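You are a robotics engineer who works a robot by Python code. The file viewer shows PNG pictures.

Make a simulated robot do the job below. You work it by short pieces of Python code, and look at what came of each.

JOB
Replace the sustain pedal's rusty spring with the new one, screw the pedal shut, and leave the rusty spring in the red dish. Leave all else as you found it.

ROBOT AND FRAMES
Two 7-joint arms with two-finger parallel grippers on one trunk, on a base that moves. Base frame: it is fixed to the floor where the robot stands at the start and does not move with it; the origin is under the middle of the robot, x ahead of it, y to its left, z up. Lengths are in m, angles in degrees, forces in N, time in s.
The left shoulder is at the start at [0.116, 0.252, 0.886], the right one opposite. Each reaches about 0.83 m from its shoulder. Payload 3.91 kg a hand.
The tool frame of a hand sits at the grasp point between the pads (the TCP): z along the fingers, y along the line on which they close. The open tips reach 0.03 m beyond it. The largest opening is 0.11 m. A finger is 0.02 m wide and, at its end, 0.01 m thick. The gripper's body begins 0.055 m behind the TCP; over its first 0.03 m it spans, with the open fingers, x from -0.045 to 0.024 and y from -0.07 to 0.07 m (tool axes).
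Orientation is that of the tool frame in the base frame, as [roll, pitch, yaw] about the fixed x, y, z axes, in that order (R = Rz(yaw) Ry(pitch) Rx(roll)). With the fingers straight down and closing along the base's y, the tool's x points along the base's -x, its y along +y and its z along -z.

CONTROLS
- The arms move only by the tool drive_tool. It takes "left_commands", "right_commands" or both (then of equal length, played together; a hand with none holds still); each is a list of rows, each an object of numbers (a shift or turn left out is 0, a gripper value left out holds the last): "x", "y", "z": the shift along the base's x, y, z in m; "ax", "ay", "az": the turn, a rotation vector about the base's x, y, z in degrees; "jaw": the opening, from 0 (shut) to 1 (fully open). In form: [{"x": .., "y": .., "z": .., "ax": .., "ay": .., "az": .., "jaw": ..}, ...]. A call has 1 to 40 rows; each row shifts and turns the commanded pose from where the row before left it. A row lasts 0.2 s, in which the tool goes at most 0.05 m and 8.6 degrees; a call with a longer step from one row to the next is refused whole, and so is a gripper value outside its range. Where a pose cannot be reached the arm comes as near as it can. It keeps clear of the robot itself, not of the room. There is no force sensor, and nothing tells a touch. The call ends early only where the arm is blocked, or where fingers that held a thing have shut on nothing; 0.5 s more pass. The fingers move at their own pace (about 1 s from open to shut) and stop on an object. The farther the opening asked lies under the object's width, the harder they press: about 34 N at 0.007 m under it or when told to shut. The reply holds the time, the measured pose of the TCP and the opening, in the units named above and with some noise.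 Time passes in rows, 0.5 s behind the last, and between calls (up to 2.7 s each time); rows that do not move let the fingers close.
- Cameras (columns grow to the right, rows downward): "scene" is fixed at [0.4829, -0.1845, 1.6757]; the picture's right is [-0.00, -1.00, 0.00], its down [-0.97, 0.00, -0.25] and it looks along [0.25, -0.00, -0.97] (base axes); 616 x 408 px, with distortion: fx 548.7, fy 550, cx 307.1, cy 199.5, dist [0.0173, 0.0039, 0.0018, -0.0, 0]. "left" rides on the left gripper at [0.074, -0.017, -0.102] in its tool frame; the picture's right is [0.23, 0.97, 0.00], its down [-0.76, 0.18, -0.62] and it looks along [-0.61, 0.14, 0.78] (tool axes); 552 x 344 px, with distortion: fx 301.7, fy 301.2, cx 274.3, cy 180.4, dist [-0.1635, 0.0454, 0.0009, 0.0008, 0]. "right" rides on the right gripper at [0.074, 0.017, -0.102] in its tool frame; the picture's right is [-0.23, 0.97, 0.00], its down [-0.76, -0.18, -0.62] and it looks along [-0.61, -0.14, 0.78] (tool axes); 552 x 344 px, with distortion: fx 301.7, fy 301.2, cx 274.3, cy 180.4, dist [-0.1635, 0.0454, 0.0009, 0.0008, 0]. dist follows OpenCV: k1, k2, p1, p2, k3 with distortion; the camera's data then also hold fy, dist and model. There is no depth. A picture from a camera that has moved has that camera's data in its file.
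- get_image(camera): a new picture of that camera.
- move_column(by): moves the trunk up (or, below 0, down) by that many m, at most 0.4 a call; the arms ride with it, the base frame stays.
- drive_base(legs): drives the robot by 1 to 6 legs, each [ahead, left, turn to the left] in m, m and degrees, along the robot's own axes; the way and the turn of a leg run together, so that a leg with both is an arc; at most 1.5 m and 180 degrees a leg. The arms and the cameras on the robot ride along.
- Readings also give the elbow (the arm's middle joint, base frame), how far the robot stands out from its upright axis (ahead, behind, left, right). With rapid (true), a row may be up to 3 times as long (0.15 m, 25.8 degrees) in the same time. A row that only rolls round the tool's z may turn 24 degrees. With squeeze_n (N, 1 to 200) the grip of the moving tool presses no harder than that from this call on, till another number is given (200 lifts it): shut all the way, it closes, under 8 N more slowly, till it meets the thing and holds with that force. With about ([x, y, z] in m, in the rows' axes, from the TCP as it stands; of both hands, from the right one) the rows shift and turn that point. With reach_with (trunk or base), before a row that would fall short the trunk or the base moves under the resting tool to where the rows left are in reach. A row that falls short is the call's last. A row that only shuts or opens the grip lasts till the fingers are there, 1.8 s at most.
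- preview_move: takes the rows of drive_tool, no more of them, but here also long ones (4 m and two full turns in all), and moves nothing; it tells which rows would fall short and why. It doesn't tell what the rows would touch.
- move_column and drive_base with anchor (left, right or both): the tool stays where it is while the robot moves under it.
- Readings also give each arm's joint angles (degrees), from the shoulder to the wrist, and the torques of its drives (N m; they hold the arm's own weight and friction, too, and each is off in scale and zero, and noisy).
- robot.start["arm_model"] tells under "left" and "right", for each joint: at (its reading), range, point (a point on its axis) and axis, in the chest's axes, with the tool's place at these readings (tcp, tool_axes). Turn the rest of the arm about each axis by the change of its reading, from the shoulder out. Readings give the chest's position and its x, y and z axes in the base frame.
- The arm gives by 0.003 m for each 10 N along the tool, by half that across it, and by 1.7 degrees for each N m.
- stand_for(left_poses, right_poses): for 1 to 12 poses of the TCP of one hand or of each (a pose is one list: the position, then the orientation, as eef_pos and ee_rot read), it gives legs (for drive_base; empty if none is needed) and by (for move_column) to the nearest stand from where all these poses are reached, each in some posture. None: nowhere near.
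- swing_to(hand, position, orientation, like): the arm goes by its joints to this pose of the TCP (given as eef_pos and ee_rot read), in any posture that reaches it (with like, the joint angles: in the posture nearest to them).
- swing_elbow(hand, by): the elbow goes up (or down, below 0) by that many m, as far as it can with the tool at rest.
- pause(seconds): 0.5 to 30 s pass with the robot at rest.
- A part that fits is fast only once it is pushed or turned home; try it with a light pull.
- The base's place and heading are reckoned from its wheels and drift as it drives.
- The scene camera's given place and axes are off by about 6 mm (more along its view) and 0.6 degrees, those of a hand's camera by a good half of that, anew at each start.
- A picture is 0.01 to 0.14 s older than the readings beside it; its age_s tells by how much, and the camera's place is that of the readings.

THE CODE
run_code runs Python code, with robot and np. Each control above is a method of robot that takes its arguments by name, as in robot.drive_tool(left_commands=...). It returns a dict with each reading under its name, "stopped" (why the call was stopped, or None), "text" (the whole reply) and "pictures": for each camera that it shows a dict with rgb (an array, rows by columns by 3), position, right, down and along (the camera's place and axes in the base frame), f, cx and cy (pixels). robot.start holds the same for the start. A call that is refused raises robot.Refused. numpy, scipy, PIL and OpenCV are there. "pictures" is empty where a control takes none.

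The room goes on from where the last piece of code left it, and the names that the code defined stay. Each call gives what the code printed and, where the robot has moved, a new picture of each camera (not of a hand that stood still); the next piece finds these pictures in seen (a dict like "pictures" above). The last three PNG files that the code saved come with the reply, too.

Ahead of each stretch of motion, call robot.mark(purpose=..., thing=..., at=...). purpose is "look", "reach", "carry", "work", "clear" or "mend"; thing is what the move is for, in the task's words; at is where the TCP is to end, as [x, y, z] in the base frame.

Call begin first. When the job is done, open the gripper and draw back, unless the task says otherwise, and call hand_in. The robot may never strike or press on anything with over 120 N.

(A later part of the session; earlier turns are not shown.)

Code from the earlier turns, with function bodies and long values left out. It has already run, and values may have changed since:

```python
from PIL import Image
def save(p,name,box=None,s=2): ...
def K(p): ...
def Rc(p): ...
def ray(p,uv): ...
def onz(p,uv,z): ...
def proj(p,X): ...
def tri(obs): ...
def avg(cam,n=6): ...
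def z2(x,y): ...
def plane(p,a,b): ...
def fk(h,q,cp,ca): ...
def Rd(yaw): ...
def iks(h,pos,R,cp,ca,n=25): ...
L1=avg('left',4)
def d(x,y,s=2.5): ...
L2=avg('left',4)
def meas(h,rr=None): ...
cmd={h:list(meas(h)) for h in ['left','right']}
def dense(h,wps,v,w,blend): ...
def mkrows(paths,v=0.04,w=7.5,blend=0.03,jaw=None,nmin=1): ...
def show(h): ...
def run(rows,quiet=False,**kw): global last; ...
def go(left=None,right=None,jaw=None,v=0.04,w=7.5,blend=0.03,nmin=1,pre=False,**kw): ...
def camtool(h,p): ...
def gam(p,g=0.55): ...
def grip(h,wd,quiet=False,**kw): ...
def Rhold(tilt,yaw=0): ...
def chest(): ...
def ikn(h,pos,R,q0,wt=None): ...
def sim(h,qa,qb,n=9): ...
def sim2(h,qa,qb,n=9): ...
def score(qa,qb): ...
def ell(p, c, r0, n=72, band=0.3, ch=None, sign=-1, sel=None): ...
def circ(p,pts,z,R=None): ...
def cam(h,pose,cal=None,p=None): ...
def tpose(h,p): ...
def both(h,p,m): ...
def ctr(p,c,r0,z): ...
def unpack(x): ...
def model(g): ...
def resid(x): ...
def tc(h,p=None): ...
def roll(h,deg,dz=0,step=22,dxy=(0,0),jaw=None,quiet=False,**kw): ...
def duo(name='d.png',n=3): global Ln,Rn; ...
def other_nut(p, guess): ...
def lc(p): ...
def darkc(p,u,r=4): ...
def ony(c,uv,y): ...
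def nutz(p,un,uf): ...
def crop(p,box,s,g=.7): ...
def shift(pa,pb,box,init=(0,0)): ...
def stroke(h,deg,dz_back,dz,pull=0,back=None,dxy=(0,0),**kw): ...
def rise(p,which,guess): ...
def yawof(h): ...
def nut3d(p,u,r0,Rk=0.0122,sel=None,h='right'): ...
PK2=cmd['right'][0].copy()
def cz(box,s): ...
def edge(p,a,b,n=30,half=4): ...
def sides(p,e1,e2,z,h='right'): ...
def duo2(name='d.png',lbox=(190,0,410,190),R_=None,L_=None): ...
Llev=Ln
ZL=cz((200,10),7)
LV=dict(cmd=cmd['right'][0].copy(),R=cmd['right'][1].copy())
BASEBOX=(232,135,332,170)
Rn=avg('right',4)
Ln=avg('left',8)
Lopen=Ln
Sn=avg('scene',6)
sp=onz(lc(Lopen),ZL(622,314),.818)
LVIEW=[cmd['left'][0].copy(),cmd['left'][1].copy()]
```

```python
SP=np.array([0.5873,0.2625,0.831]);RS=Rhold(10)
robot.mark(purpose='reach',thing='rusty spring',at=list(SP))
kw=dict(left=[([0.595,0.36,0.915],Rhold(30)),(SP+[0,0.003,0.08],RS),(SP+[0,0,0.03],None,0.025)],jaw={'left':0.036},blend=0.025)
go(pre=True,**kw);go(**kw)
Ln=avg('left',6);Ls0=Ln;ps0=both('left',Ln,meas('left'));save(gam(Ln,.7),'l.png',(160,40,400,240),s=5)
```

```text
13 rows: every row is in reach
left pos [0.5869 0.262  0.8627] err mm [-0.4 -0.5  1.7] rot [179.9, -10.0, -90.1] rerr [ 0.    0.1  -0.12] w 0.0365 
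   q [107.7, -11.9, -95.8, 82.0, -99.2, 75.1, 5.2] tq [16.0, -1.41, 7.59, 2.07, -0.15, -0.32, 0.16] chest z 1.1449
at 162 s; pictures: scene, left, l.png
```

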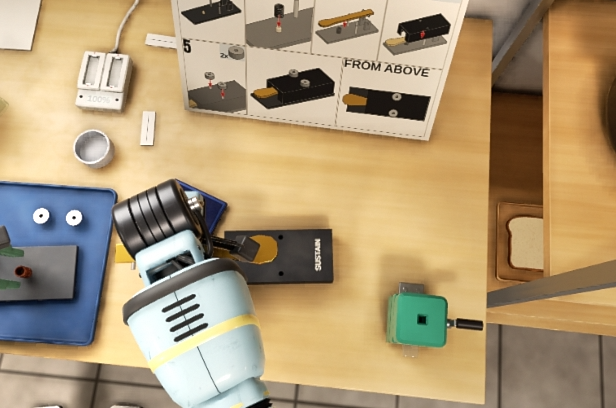

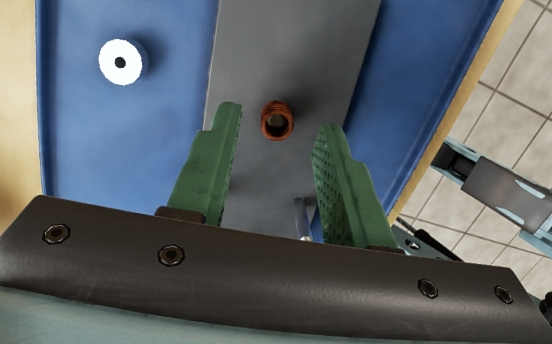

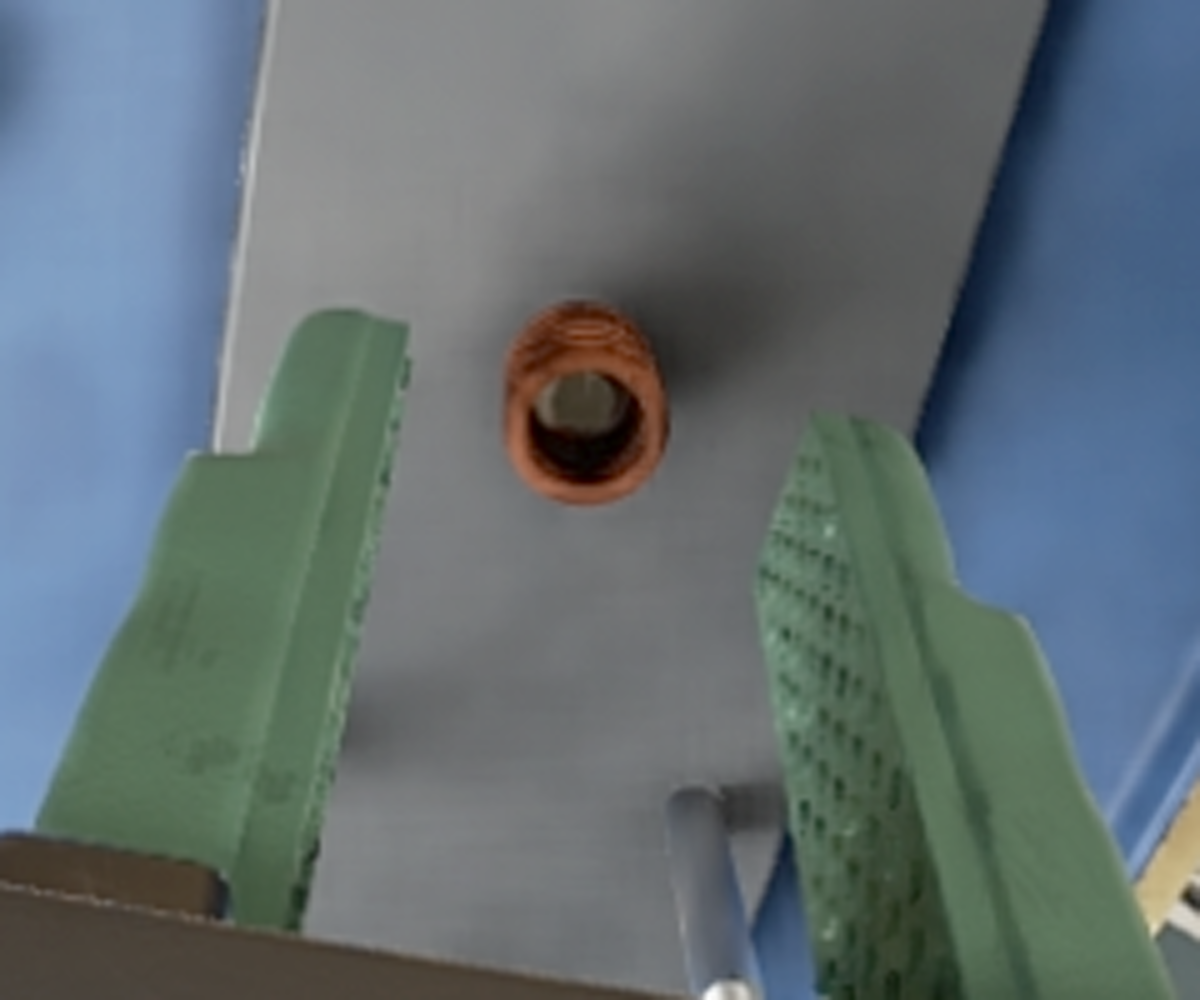

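```python
Z=cz((160,40),5)
c0=cam('left',ps0,None,Ln)
print('top',tri([(c0,Z(586,425)),(lc(Lopen),ZL(622,314))]),'tcp',ps0[0])
def lrel(p,R=None): return cam('left',(np.zeros(3),meas('left')[1] if R is None else R),None,p)
def circ3(c,e,z0,Rk):
    x=circ(c,e,z0)[0];o=c['position'];X=np.array([x[0],x[1],z0]);return o+(X-o)*Rk/x[2]
def redch(p): 
    a=p['rgb'].astype(np.float32);return a[...,0]-a[...,2]
e=ell(Ln,Z(586,425),16,band=.25,ch=redch(Ln),sel=lambda a:a<195 or a>345)
for z in [.816,.818,.82]: print(z,circ(c0,e,z))
e=ell(Ln,(119.5,62),22,band=.2);print('nut2',circ3(c0,e,.8,.0122),'expected',PK2+[0,0.0007,-0.0197])
ct=tc('left',Ln);print([onz(ct,u,.0291) for u in [Z(409,323),Z(810,412),Z(756,575)]])
e1=edge(Ln,Z(268,10),Z(219,440),half=2);e2=edge(Ln,Z(1048,10),Z(920,430),half=2)
for e in [e1,e2]:
    W=np.array([onz(c0,u,.796) for u in e]);print(np.polyfit(W[:,1]-.259,W[:,0],1))
```

```text
top (array([0.5876, 0.2592, 0.8174]), [0.0003, 0.0003]) tcp [0.588  0.2623 0.8628]
0.816 (array([0.5871, 0.2602, 0.0084]), np.float64(3.338989230385232e-05))
0.818 (array([0.5873, 0.2596, 0.0083]), np.float64(3.2872794980503064e-05))
0.82 (array([0.5876, 0.2589, 0.0082]), np.float64(3.235801102267205e-05))
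nut2 [0.6763 0.2461 0.801 ] expected [0.6777 0.2462 0.8   ]
[array([ 0.0098, -0.019 ,  0.0291]), array([0.0095, 0.0181, 0.0291]), array([-0.0088,  0.0185,  0.0291])]
[-0.0127  0.6279]
[-0.0169  0.5459]
at 162 s; pictures: none, as the robot has not moved
```

```python
go(left=[(cmd['left'][0]+[-0.0008,0.0006,-0.031],None)],v=0.012)
Ln=avg('left',4);Ls1=Ln
grip('left',0,squeeze_n=20)
SG=dict(cmd=cmd['left'][0].copy(),R=cmd['left'][1].copy());Ln=avg('left',6);SG['v']=[(0,both('left',Ln,meas('left')),Ln)]
robot.mark(purpose='carry',thing='rusty spring',at=[0.69,0.57,0.83])
go(left=[(SG['cmd']+[0,0,0.004],None)],v=0.002)
Ln=avg('left',4);SG['v'].append((.004,both('left',Ln,meas('left')),Ln))
B=(180,50,380,220)
Image.fromarray(np.hstack([crop(Ls1,B,3),crop(SG['v'][0][2],B,3),crop(Ln,B,3)])).save('l.png')
print('spring',shift(SG['v'][0][2],Ln,(262,140,292,175)),'nut',shift(SG['v'][0][2],Ln,(55,40,115,110)))
```

```text
left pos [0.5873 0.2647 0.8287] err mm [ 0.8  1.6 -1.3] rot [179.9, -10.1, -90.0] rerr [-0.1   0.1  -0.02] w 0.0365 
   q [104.7, -12.1, -98.6, 80.7, -101.7, 72.3, 4.8] tq [15.7, -2.3, 8.02, 1.72, -0.18, -0.18, 0.15] chest z 1.1449
left pos [0.5876 0.265  0.8287] err mm [ 1.1  1.9 -1.3] rot [179.9, -10.0, -90.1] rerr [ 0.    0.1  -0.12] w 0.0161 
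   q [104.7, -12.0, -98.6, 80.7, -101.7, 72.4, 4.8] tq [15.5, -2.58, 7.23, 2.16, 0.07, -0.17, 0.11] chest z 1.1449
left pos [0.5861 0.2634 0.8326] err mm [-0.4  0.3 -1.4] rot [179.9, -10.0, -90.1] rerr [ 0.    0.1  -0.12] w 0.0161 
   q [105.0, -12.0, -98.3, 80.8, -101.4, 72.7, 4.8] tq [15.47, -1.8, 7.7, 2.05, 0.02, -0.18, 0.13] chest z 1.1449
spring [-0.0467 -0.0876] nut [ 3.7403 -0.7291]
at 166 s; pictures: scene, left, l.png
```

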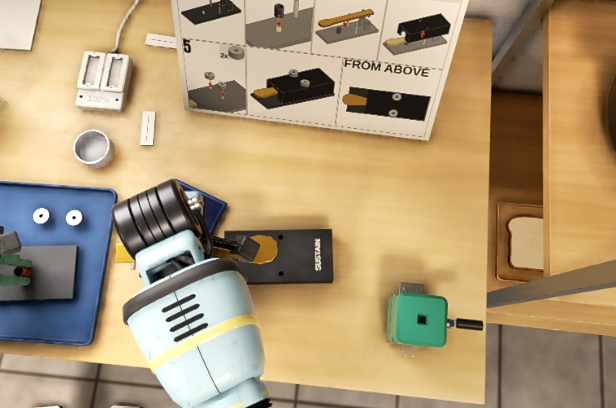

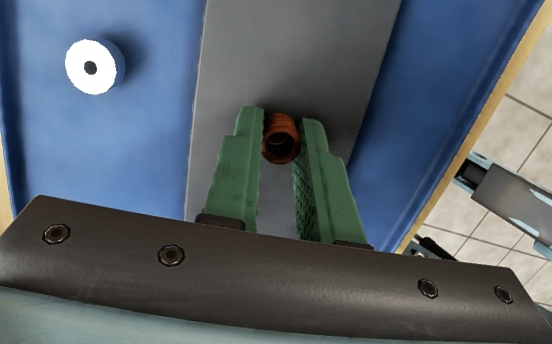

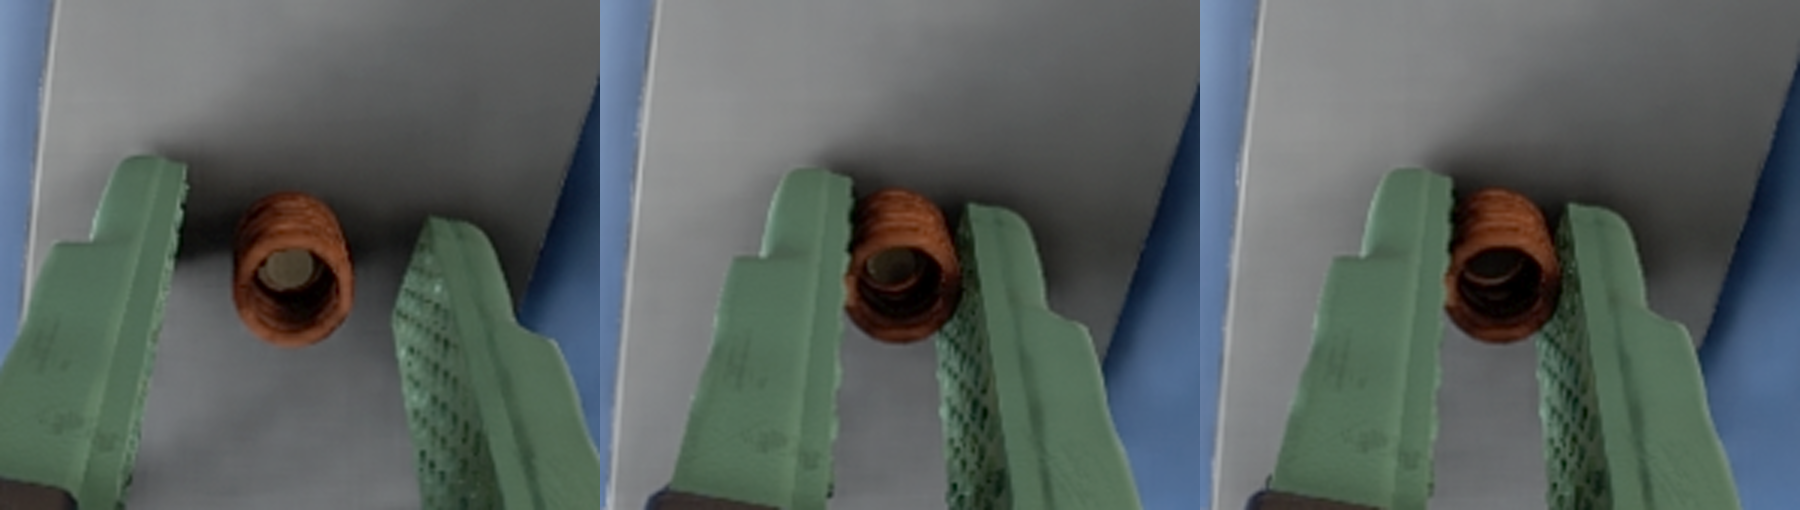

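```python
go(left=[(SG['cmd']+[0,0,0.018],None)],v=0.007)
Ln=avg('left',6);SG['v'].append((.018,both('left',Ln,meas('left')),Ln));save(gam(Ln,.7),'l0.png',(40,20,420,240),s=3)
cL1=cam('left',tpose('left',L1),None,L1);cL2=cam('left',tpose('left',L2),None,L2)
DC=np.array([tri([(cL1,a),(cL2,b)])[0] for a,b in [(d(1180,405),d(1098,143)),(d(1258,433),d(1199,194)),(d(1200,504),d(1128,294)),(d(1130,478),d(1035,250))]]);print(DC)
NS=tri([(cL1,d(1263,360)),(cL2,d(1193,80))]);print(NS)
dc=DC.mean(0)
kw=dict(left=[(SG['cmd']+[0,0,0.078],None,0.03),([0.62,0.36,0.915],None),([dc[0],dc[1],0.885],None)],blend=0.02)
go(pre=True,**kw);go(**kw)
Ln=avg('left',4);Ld0=Ln;pd0=both('left',Ln,meas('left'));save(gam(Ln,.8),'l.png',s=2.5)
Sn=avg('scene',4);save(gam(Sn,.65),'s.png',(0,220,100,320),s=6)
```

```text
left pos [0.5876 0.2638 0.8465] err mm [ 1.1  0.7 -1.5] rot [179.9, -10.1, -90.0] rerr [-0.1   0.1  -0.02] w 0.0161 
   q [106.3, -11.9, -97.1, 81.6, -100.4, 73.8, 5.1] tq [15.68, -3.04, 7.4, 1.94, -0.04, -0.17, 0.11] chest z 1.1449
[[0.6463 0.5163 0.7814]
 [0.6565 0.6306 0.7816]
 [0.7532 0.6081 0.7982]
 [0.7408 0.5037 0.7941]]
(array([0.5757, 0.5695, 0.7825]), [0.0006, 0.0006])
12 rows: every row is in reach
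left pos [0.6998 0.5651 0.8843] err mm [ 0.6  0.4 -0.7] rot [179.9, -10.1, -90.0] rerr [-0.1   0.1  -0.02] w 0.0161 
   q [110.4, 35.6, -92.7, 103.0, -92.7, 75.7, -22.5] tq [17.58, 1.01, 8.16, 1.91, -0.09, -0.12, 0.04] chest z 1.1441
at 169 s; pictures: scene, left, l0.png, l.png, s.png
```

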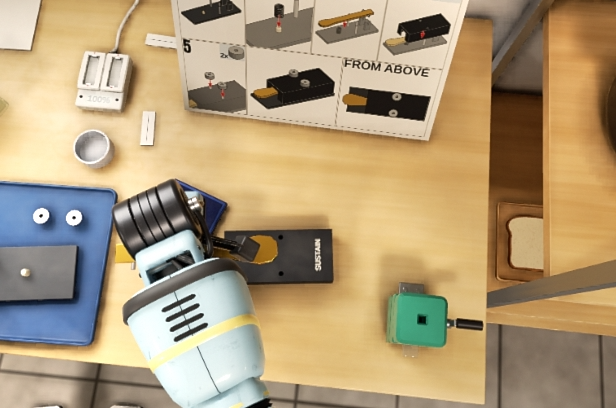

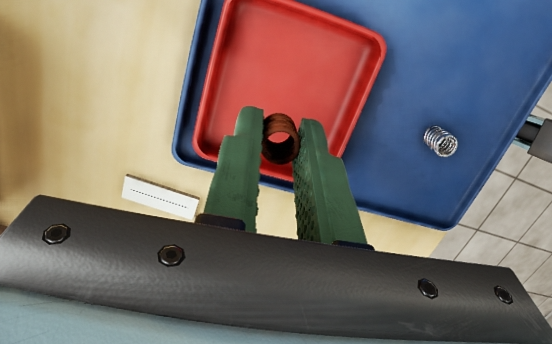

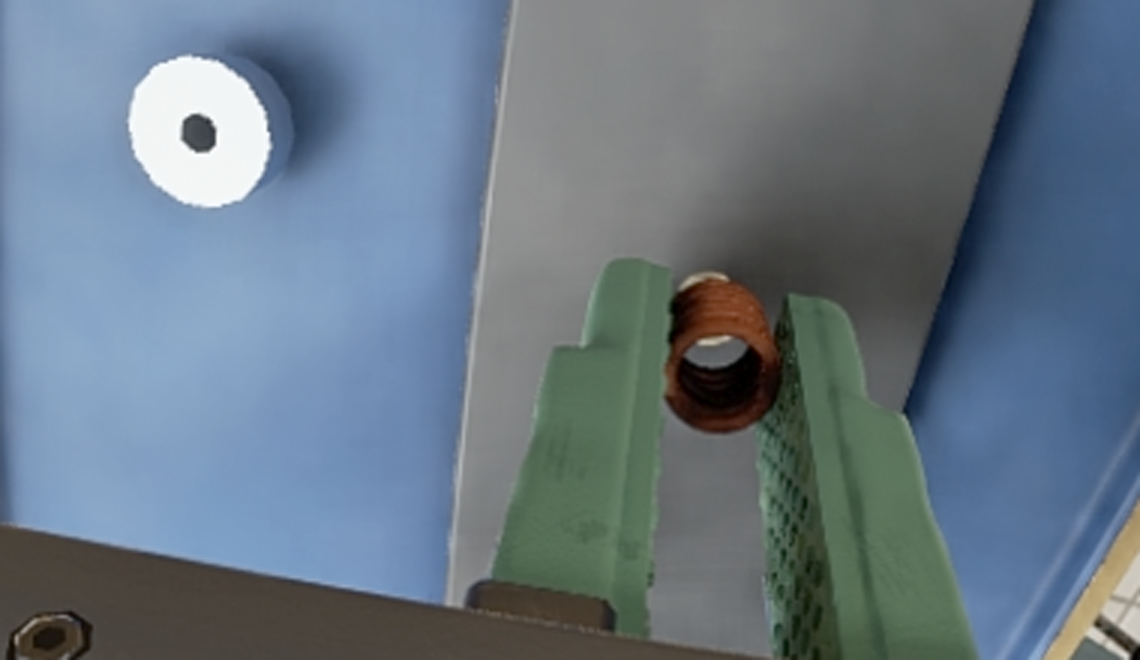

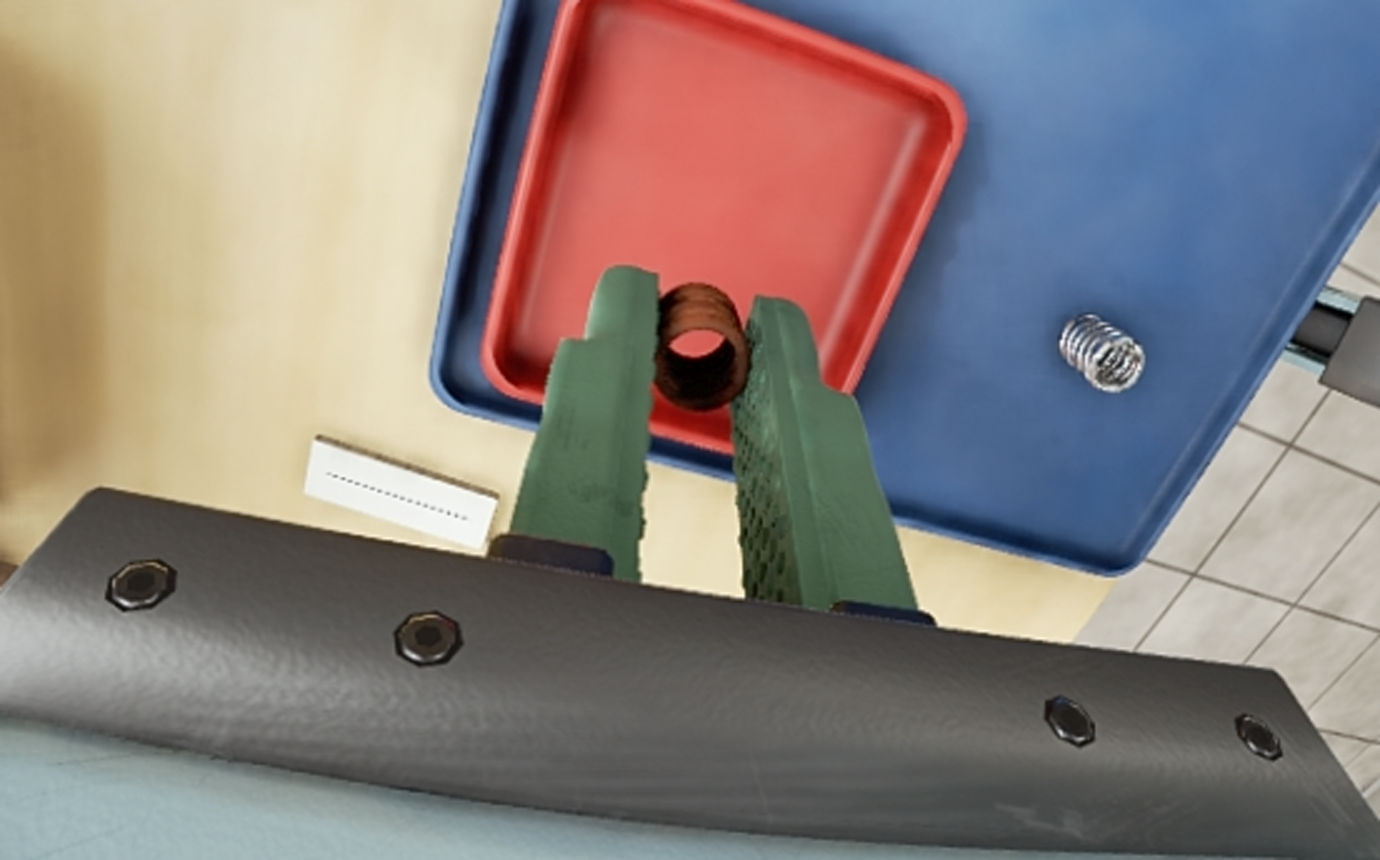

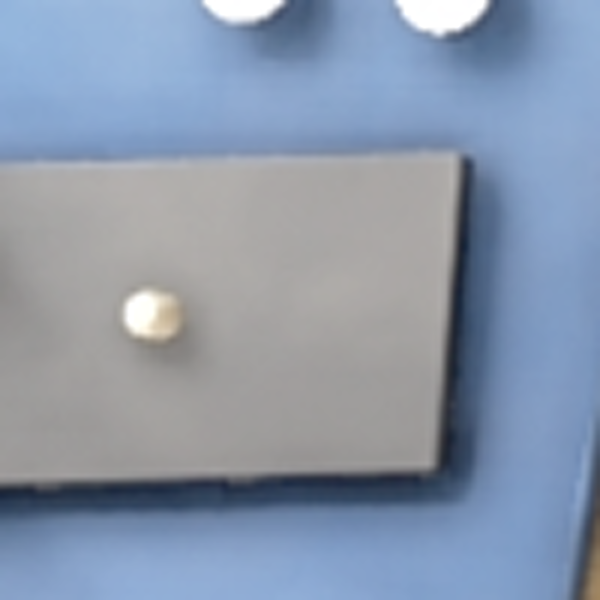

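```python
cd=cam('left',pd0,None,Ld0)
a,b=onz(cd,d(962,92),.805),onz(cd,d(487,388),.805);print(a,b,(a+b)/2)
print('new spring',onz(cd,d(1117,366),.81),onz(cd,d(1086,338),.788))
dc=(a+b)/2
go(left=[([dc[0],dc[1]+.003,0.834],None,0.02),([dc[0],dc[1]+.003,0.8245],None,0.005)],blend=0.005)
Ln=avg('left',3);La_=Ln;print(shift(SG['v'][0][2],Ln,(262,140,292,175)))
robot.mark(purpose='clear',thing='rusty spring',at=[float(dc[0]),float(dc[1]),0.87])
grip('left',0.036)
Ln=avg('left',3);print(shift(La_,Ln,(268,125,292,165)))
Image.fromarray(np.hstack([crop(La_,B,4),crop(Ln,B,4)])).save('l.png')
```

```text
[0.6462 0.5056 0.805 ] [0.7446 0.6044 0.805 ] [0.6954 0.555  0.805 ]
new spring [0.5785 0.5599 0.81  ] [0.5761 0.5593 0.788 ]
left pos [0.6956 0.5584 0.8245] err mm [0.2 0.4 0. ] rot [179.9, -10.0, -90.1] rerr [ 0.    0.1  -0.12] w 0.0161 
   q [104.5, 33.9, -95.3, 100.5, -98.6, 70.8, -22.5] tq [17.22, 0.33, 7.66, 2.2, -0.1, -0.23, 0.12] chest z 1.1441
[-0.187  -0.1695]
left pos [0.6957 0.5584 0.8244] err mm [ 0.3  0.4 -0.1] rot [179.9, -10.0, -90.1] rerr [ 0.    0.1  -0.12] w 0.0367 
   q [104.5, 33.9, -95.3, 100.5, -98.6, 70.8, -22.5] tq [17.43, 0.46, 7.2, 1.79, 0.03, -0.19, 0.09] chest z 1.1441
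[-1.2688 -2.3325]
at 172 s; pictures: scene, left, l.png
```

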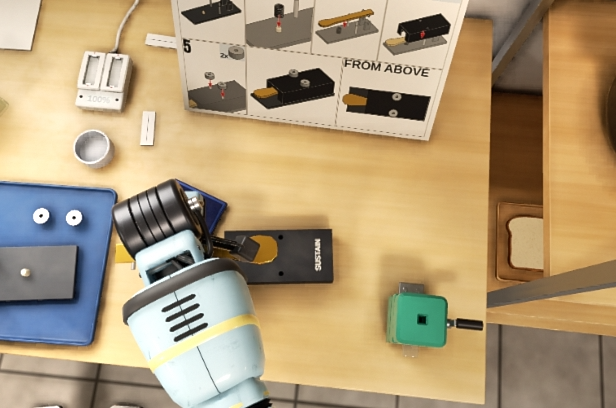

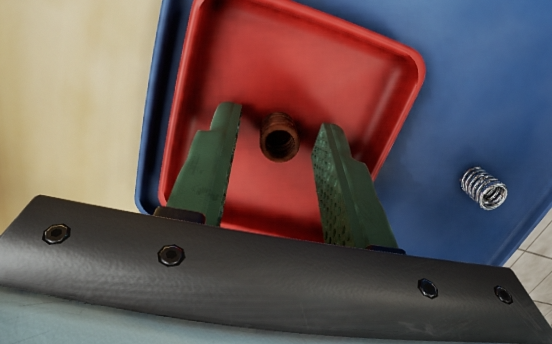

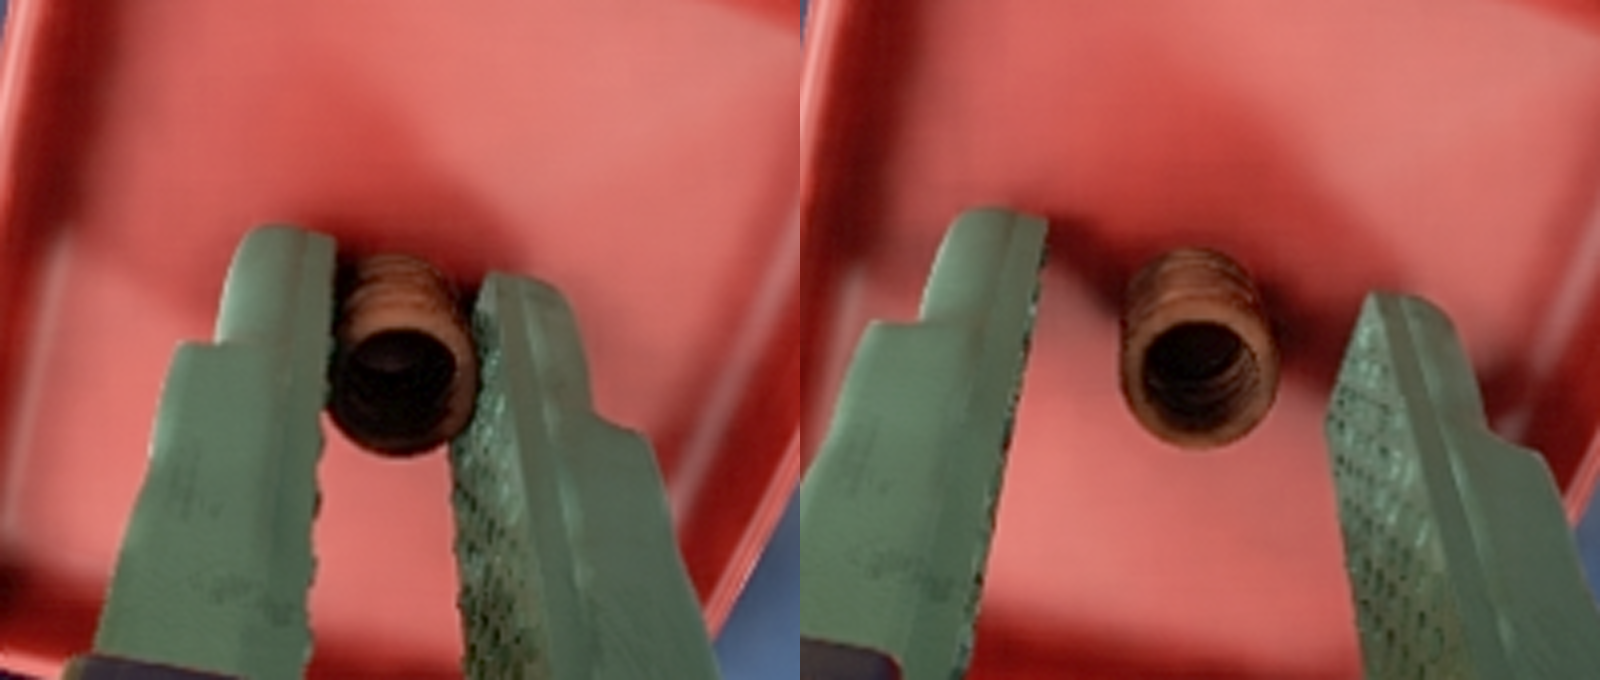

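```python
cd1=cam('left',both('left',Ln,meas('left')),None,Ln);Ld1=Ln
ns=tri([(cd,d(1117,366)),(cd1,(492.5,197))]);print(ns);ns=ns[0]
robot.mark(purpose='reach',thing='new spring',at=[float(ns[0]),float(ns[1])+.003,0.821])
p=cmd['left'][0]
kw=dict(left=[(p+[0,0,0.05],None,0.025),([ns[0],ns[1]+.003,0.875],None),([ns[0],ns[1]+.003,0.853],None,0.02)],blend=0.02)
go(pre=True,**kw);go(**kw)
Ln=avg('left',6);Ln0=Ln;pn0=both('left',Ln,meas('left'));save(gam(Ln,.8),'l.png',(220,80,340,180),s=10)
```

```text
(array([0.5756, 0.5607, 0.8063]), [0.0001, 0.0001])
8 rows: every row is in reach
left pos [0.5743 0.5646 0.852 ] err mm [-1.3  0.9 -1. ] rot [179.9, -10.0, -90.1] rerr [ 0.    0.1  -0.12] w 0.0367 
   q [106.1, 41.8, -97.6, 128.2, -105.1, 73.6, -2.0] tq [13.66, 0.66, 6.62, 2.51, -0.15, -0.14, 0.1] chest z 1.1441
at 174 s; pictures: scene, left, l.png
```

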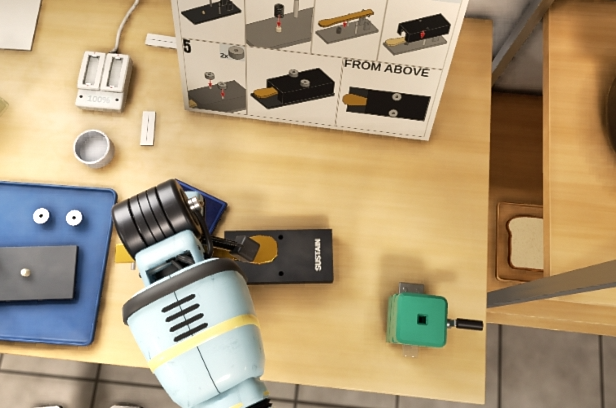

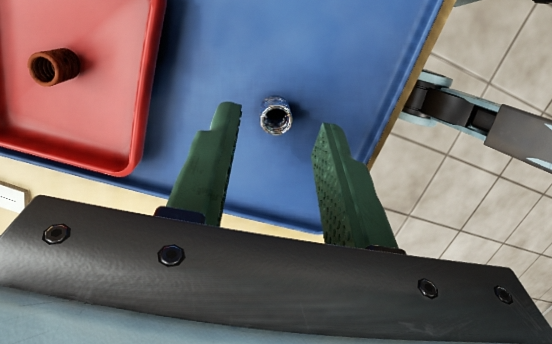

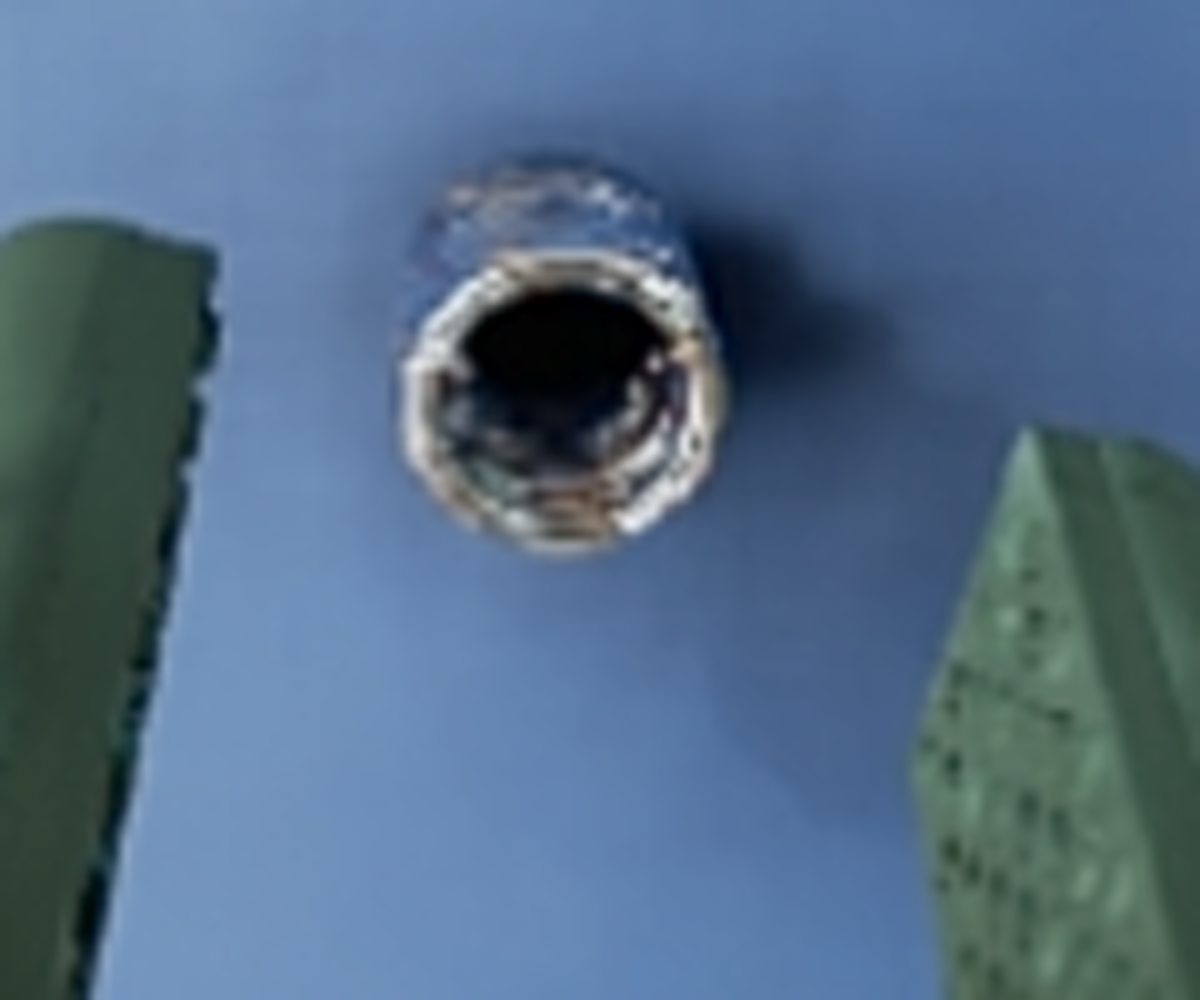

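```python
cn=cam('left',pn0,None,Ln0);u=cz((220,80),10)(562,400)
t=tri([(cd,d(1117,366)),(cd1,(492.5,197)),(cn,u)]);print(t,pn0[0])
top=onz(cn,u,.8075);off=top-pn0[0];off0=np.array([.5874,.2596,.8176])-ps0[0];print(off,off0)
mv=np.array([-0.0008,0.0006,-0.031])+off-off0;print(mv)
go(left=[(cmd['left'][0]+[mv[0],mv[1],-0.012],None),(cmd['left'][0]+mv,None)],v=0.012,blend=0.005)
Ln=avg('left',6);Ln1=Ln
B2=(230,90,340,190)
Image.fromarray(np.hstack([crop(Ls1,B2,7),crop(Ln1,B2,7)])).save('l.png')
```

```text
(array([0.5747, 0.5605, 0.8052]), [0.0005, 0.0005, 0.001]) [0.5744 0.5645 0.8527]
[ 0.0005 -0.0056 -0.0452] [-0.0006 -0.0027 -0.0452]
[ 0.0003 -0.0024 -0.031 ]
left pos [0.5752 0.5626 0.8215] err mm [-0.7  1.3 -0.5] rot [179.9, -10.0, -90.1] rerr [ 0.    0.1  -0.12] w 0.0367 
   q [102.5, 40.8, -99.4, 125.7, -109.4, 71.5, -2.6] tq [13.66, 2.11, 6.63, 3.31, -0.09, -0.25, 0.13] chest z 1.1441
at 175 s; pictures: scene, left, l.png
```

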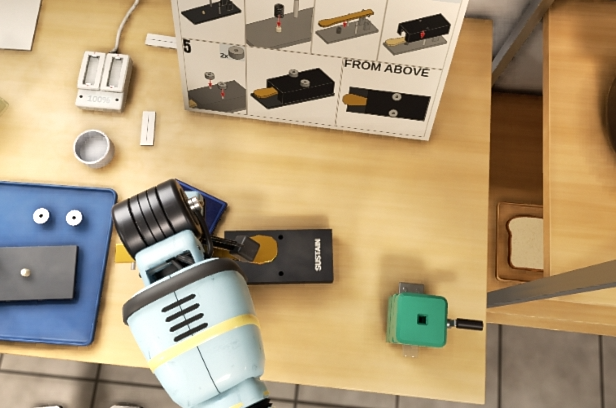

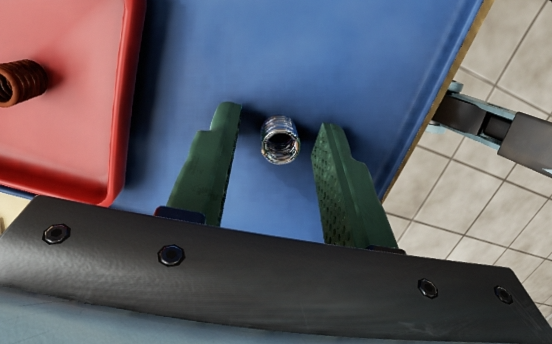

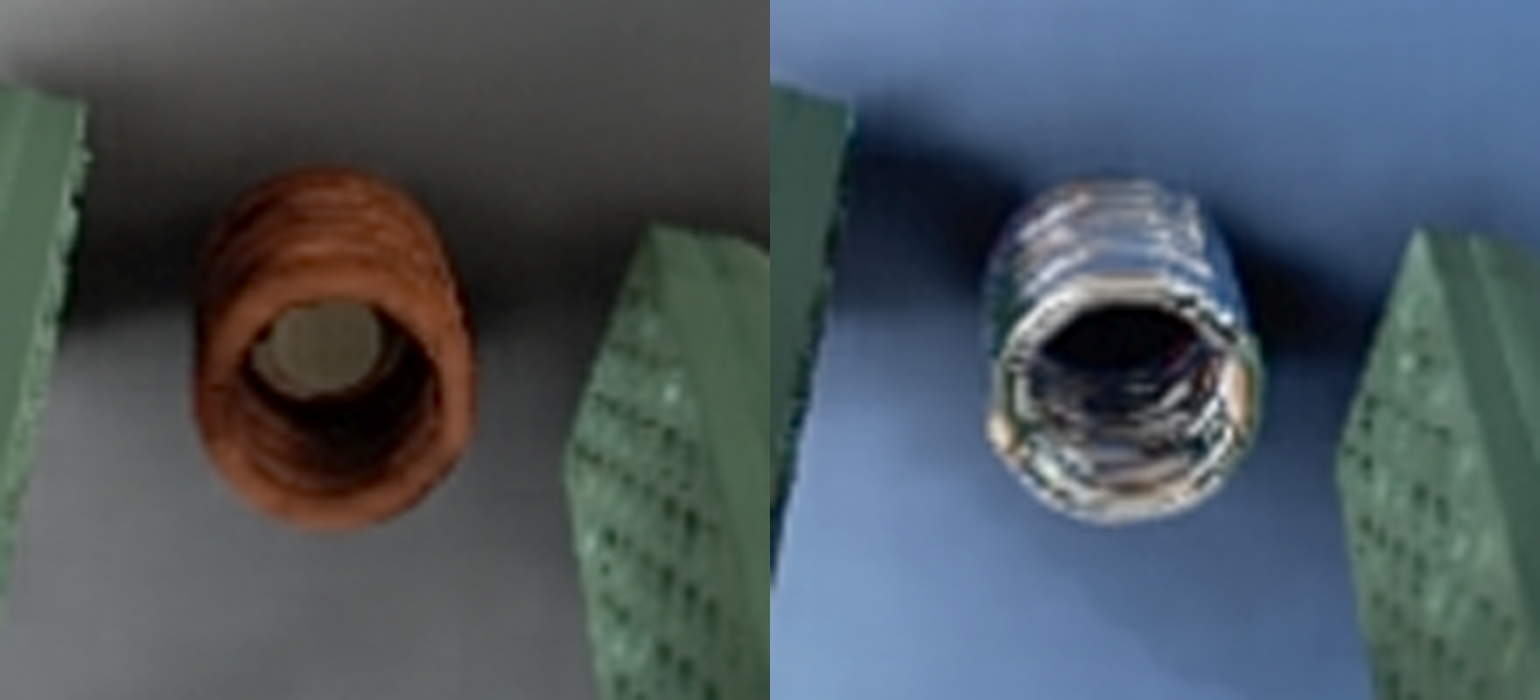

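```python
grip('left',0)
robot.mark(purpose='carry',thing='new spring',at=[float(a) for a in SG['cmd']])
p=cmd['left'][0]
kw=dict(left=[(p+[0,0,0.03],None,0.025),([0.58,0.47,0.91],None),(SG['cmd']+[0,0.0,0.08],None),(SG['cmd']+[0,0,0.018],None,0.02)],blend=0.02)
go(pre=True,**kw);go(**kw)
Ln=avg('left',6);ref=SG['v'][2][2]
Image.fromarray(np.hstack([crop(ref,B2,7),crop(Ln,B2,7)])).save('l.png')
def nutrel(p,u,r0,R=RS,h='left'):
    c=cam(h,(np.zeros(3),R),None,p);u=np.array(u,float)
    for it in range(3):
        e=ell(p,u,r0,band=.2);X=circ3(c,e,-.04,.0122);u=proj(c,X)[0]
    return X
print(nutrel(ref,(106.5,63.5),24.5),nutrel(Ln,(106.5,63.5),24.5),nutrel(SG['v'][0][2],(87,68),27),nutrel(Ls1,(87,68),27))
for q in [ref,Ln]:
    c=lrel(q,RS);print([np.polyfit(*(np.array([onz(c,u,-.052) for u in e])[:,[1,0]].T),1) for e in [edge(q,(210,22),(190,210),half=3),edge(q,(384,22),(344,150),half=3)]])
```

```text
left pos [0.5755 0.5624 0.8215] err mm [-0.4  1.1 -0.5] rot [179.9, -10.0, -90.1] rerr [ 0.    0.1  -0.12] w 0.0166 
   q [102.5, 40.8, -99.4, 125.6, -109.4, 71.5, -2.6] tq [13.86, 0.61, 6.73, 2.75, -0.04, -0.16, 0.17] chest z 1.1441
14 rows: every row is in reach
left pos [0.5855 0.2642 0.8461] err mm [-1.   1.1 -1.9] rot [179.9, -10.0, -90.1] rerr [ 0.    0.1  -0.12] w 0.0166 
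   q [105.1, -11.7, -96.3, 81.9, -101.7, 74.8, 5.2] tq [15.17, -2.32, 7.41, 1.93, -0.15, -0.2, 0.2] chest z 1.1443
[ 0.0893 -0.017  -0.047 ] [ 0.0911 -0.0179 -0.0456] [ 0.0901 -0.0176 -0.0293] [ 0.0903 -0.0173 -0.0293]
[array([-0.0146,  0.0408]), array([-0.0154, -0.0413])]
[array([-0.0169,  0.041 ]), array([-0.0639, -0.0428])]
at 180 s; pictures: scene, left, l.png
```

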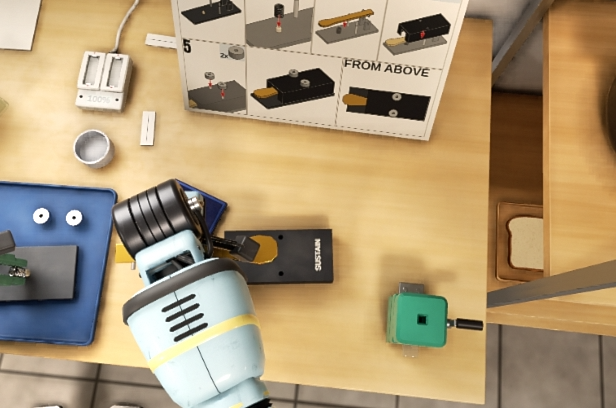

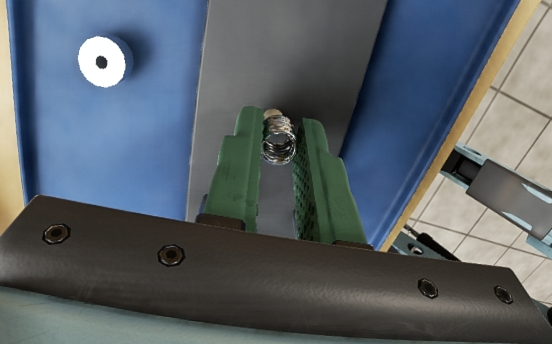

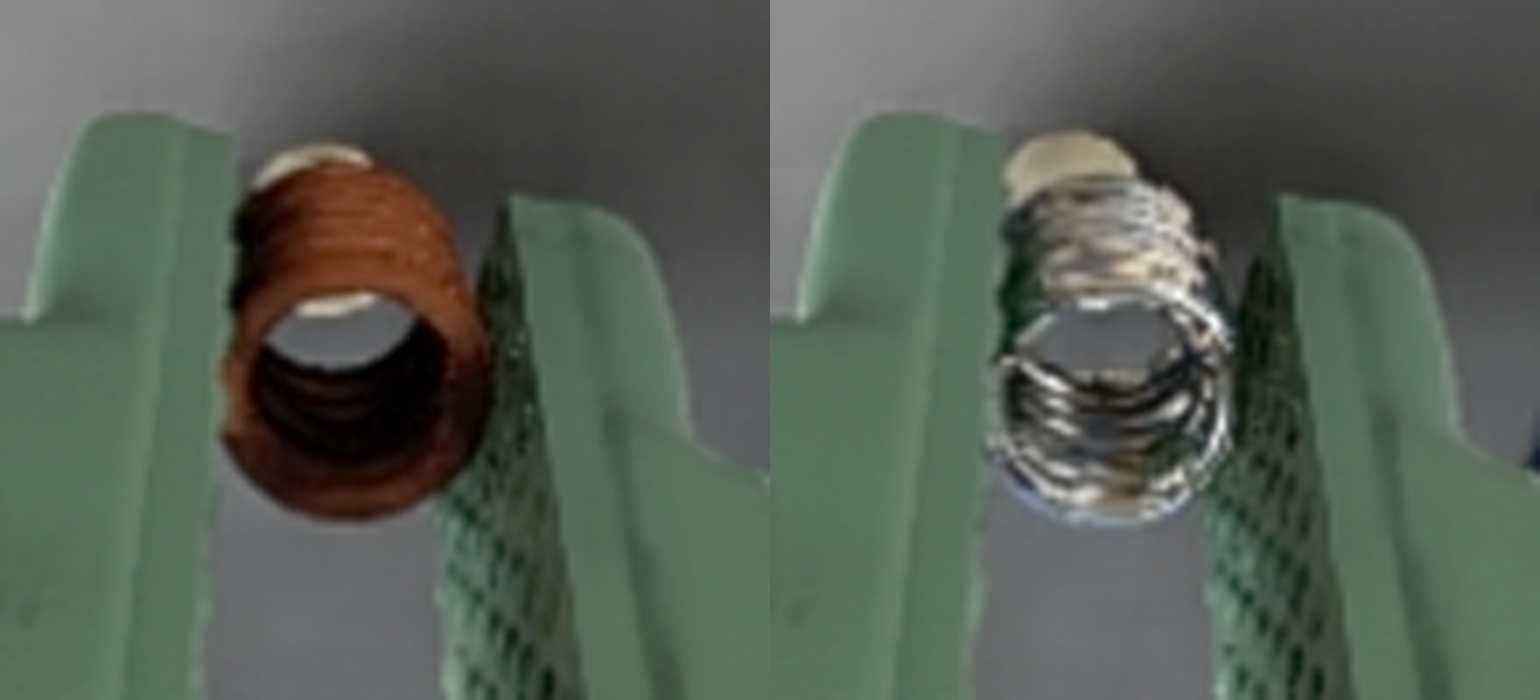

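```python
p=cmd['left'][0].copy();La_=Ln
go(left=[(p+[0.001,-0.0007,-0.002],None),(p+[0.001,-0.0007,-0.012],None)],v=0.003,blend=0.001)
Ln=avg('left',4);Lb_=Ln;X=nutrel(Ln,(92,67),26);print(X,shift(La_,Ln,(265,120,294,165)))
robot.mark(purpose='work',thing='new spring (seat on peg)',at=[float(a) for a in SG['cmd']])
if X[2]>-0.036:
    go(left=[(cmd['left'][0]+[0,0,X[2]+0.0293-0.001],None)],v=0.002)
    Ln=avg('left',4);print(nutrel(Ln,(87,68),27),shift(La_,Ln,(265,120,294,165)))
Image.fromarray(np.hstack([crop(Lb_,B2,7),crop(Ln,B2,7)])).save('l.png')
```

```text
left pos [0.5866 0.2626 0.8356] err mm [-0.9  0.2 -0.4] rot [179.9, -10.0, -90.1] rerr [ 0.    0.1  -0.12] w 0.0166 
   q [104.1, -12.0, -97.0, 80.7, -102.4, 73.9, 4.5] tq [15.54, -2.83, 7.41, 1.92, -0.17, -0.25, 0.17] chest z 1.1443
[ 0.0898 -0.0166 -0.0353] [-0.0933  0.0304]
left pos [0.5871 0.2626 0.8331] err mm [-0.4  0.2  4.1] rot [179.9, -10.0, -90.0] rerr [-0.    0.1  -0.02] w 0.0166 
   q [103.7, -12.2, -97.3, 80.1, -102.5, 73.6, 4.2] tq [13.7, -1.67, 4.91, 1.73, -0.27, -0.35, 0.17] chest z 1.1443
[ 0.0892 -0.0161 -0.0319] [-0.121  -0.0536]
at 182 s; pictures: scene, left, l.png
```

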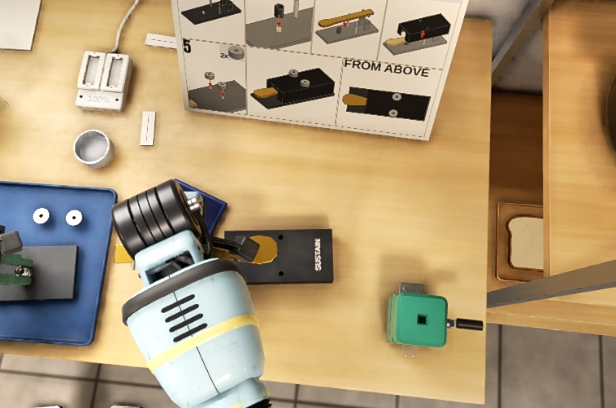

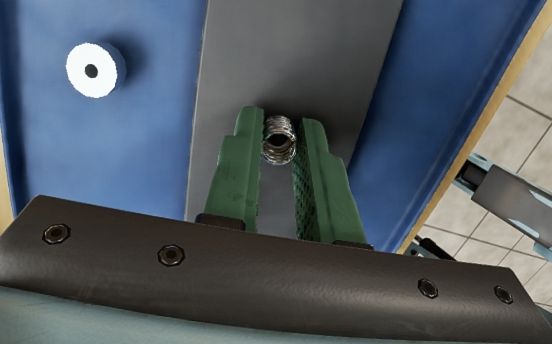

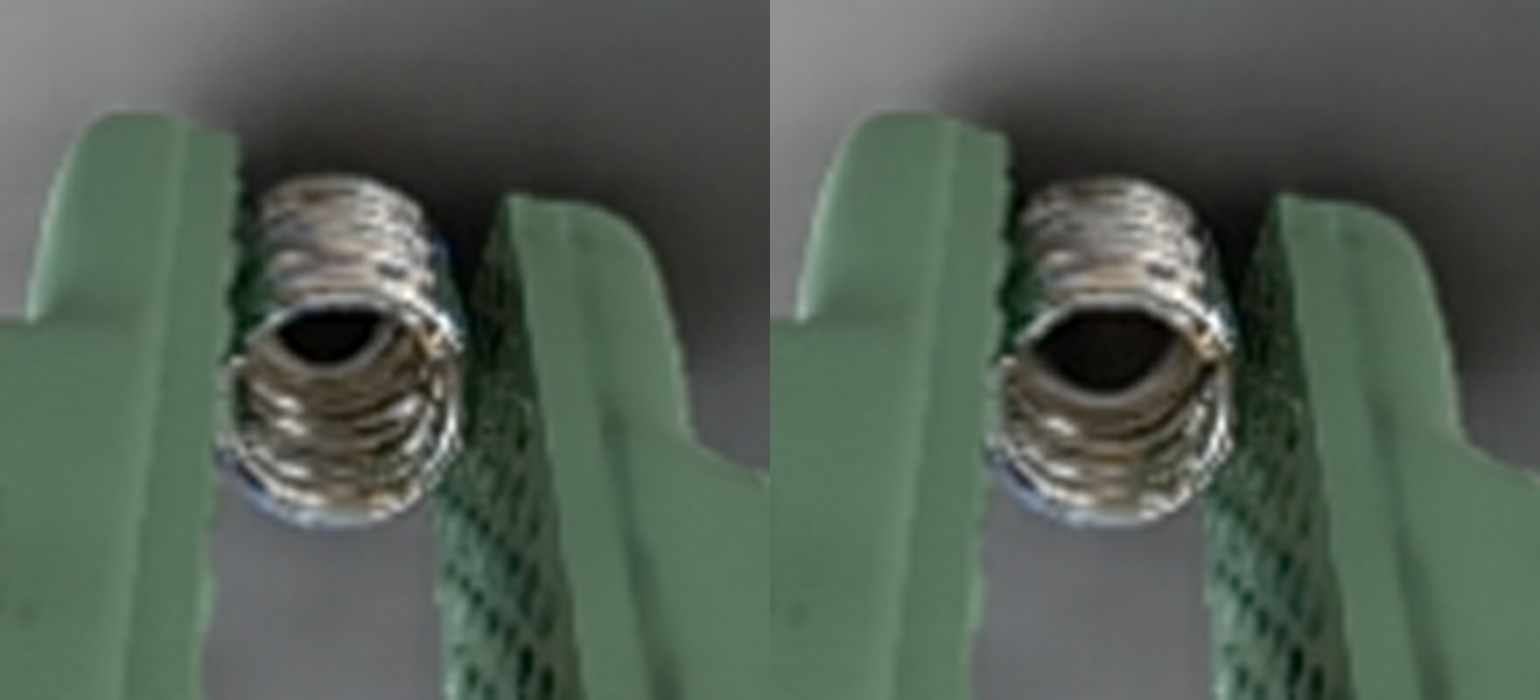

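```python
robot.mark(purpose='clear',thing='new spring',at=[float(a) for a in LVIEW[0]])
run({'left':[dict(z=0.002),dict(jaw=0.036/0.11)]})
go(left=[(SP+[0,0,0.03],None)],v=0.015)
Ln=avg('left',6);Ln2=Ln
print(nutrel(Ls0,(119.5,62),22),nutrel(Ln,(119.5,62),22))
B3=(225,80,335,170);Image.fromarray(np.hstack([crop(Ls0,B3,8),crop(Ln,B3,8)])).save('l.png')
```

```text
left pos [0.5883 0.2633 0.8308] err mm [ 0.8  0.9 -0.2] rot [179.9, -10.0, -90.0] rerr [-0.    0.1  -0.02] w 0.0365 
   q [103.6, -12.2, -97.4, 80.1, -102.7, 73.5, 4.3] tq [15.71, -2.71, 7.52, 2.3, -0.09, -0.16, 0.07] chest z 1.1442
left pos [0.5876 0.2629 0.8629] err mm [0.3 0.4 1.9] rot [180.0, -10.0, -90.1] rerr [-0.   0.  -0.1] w 0.0365 
   q [106.4, -11.8, -94.9, 82.1, -100.6, 76.1, 5.1] tq [15.04, -2.29, 7.41, 2.01, -0.1, -0.25, 0.14] chest z 1.1443
[ 0.0884 -0.0161 -0.0616] [ 0.0889 -0.0162 -0.0609]
at 184 s; pictures: scene, left, l.png
```

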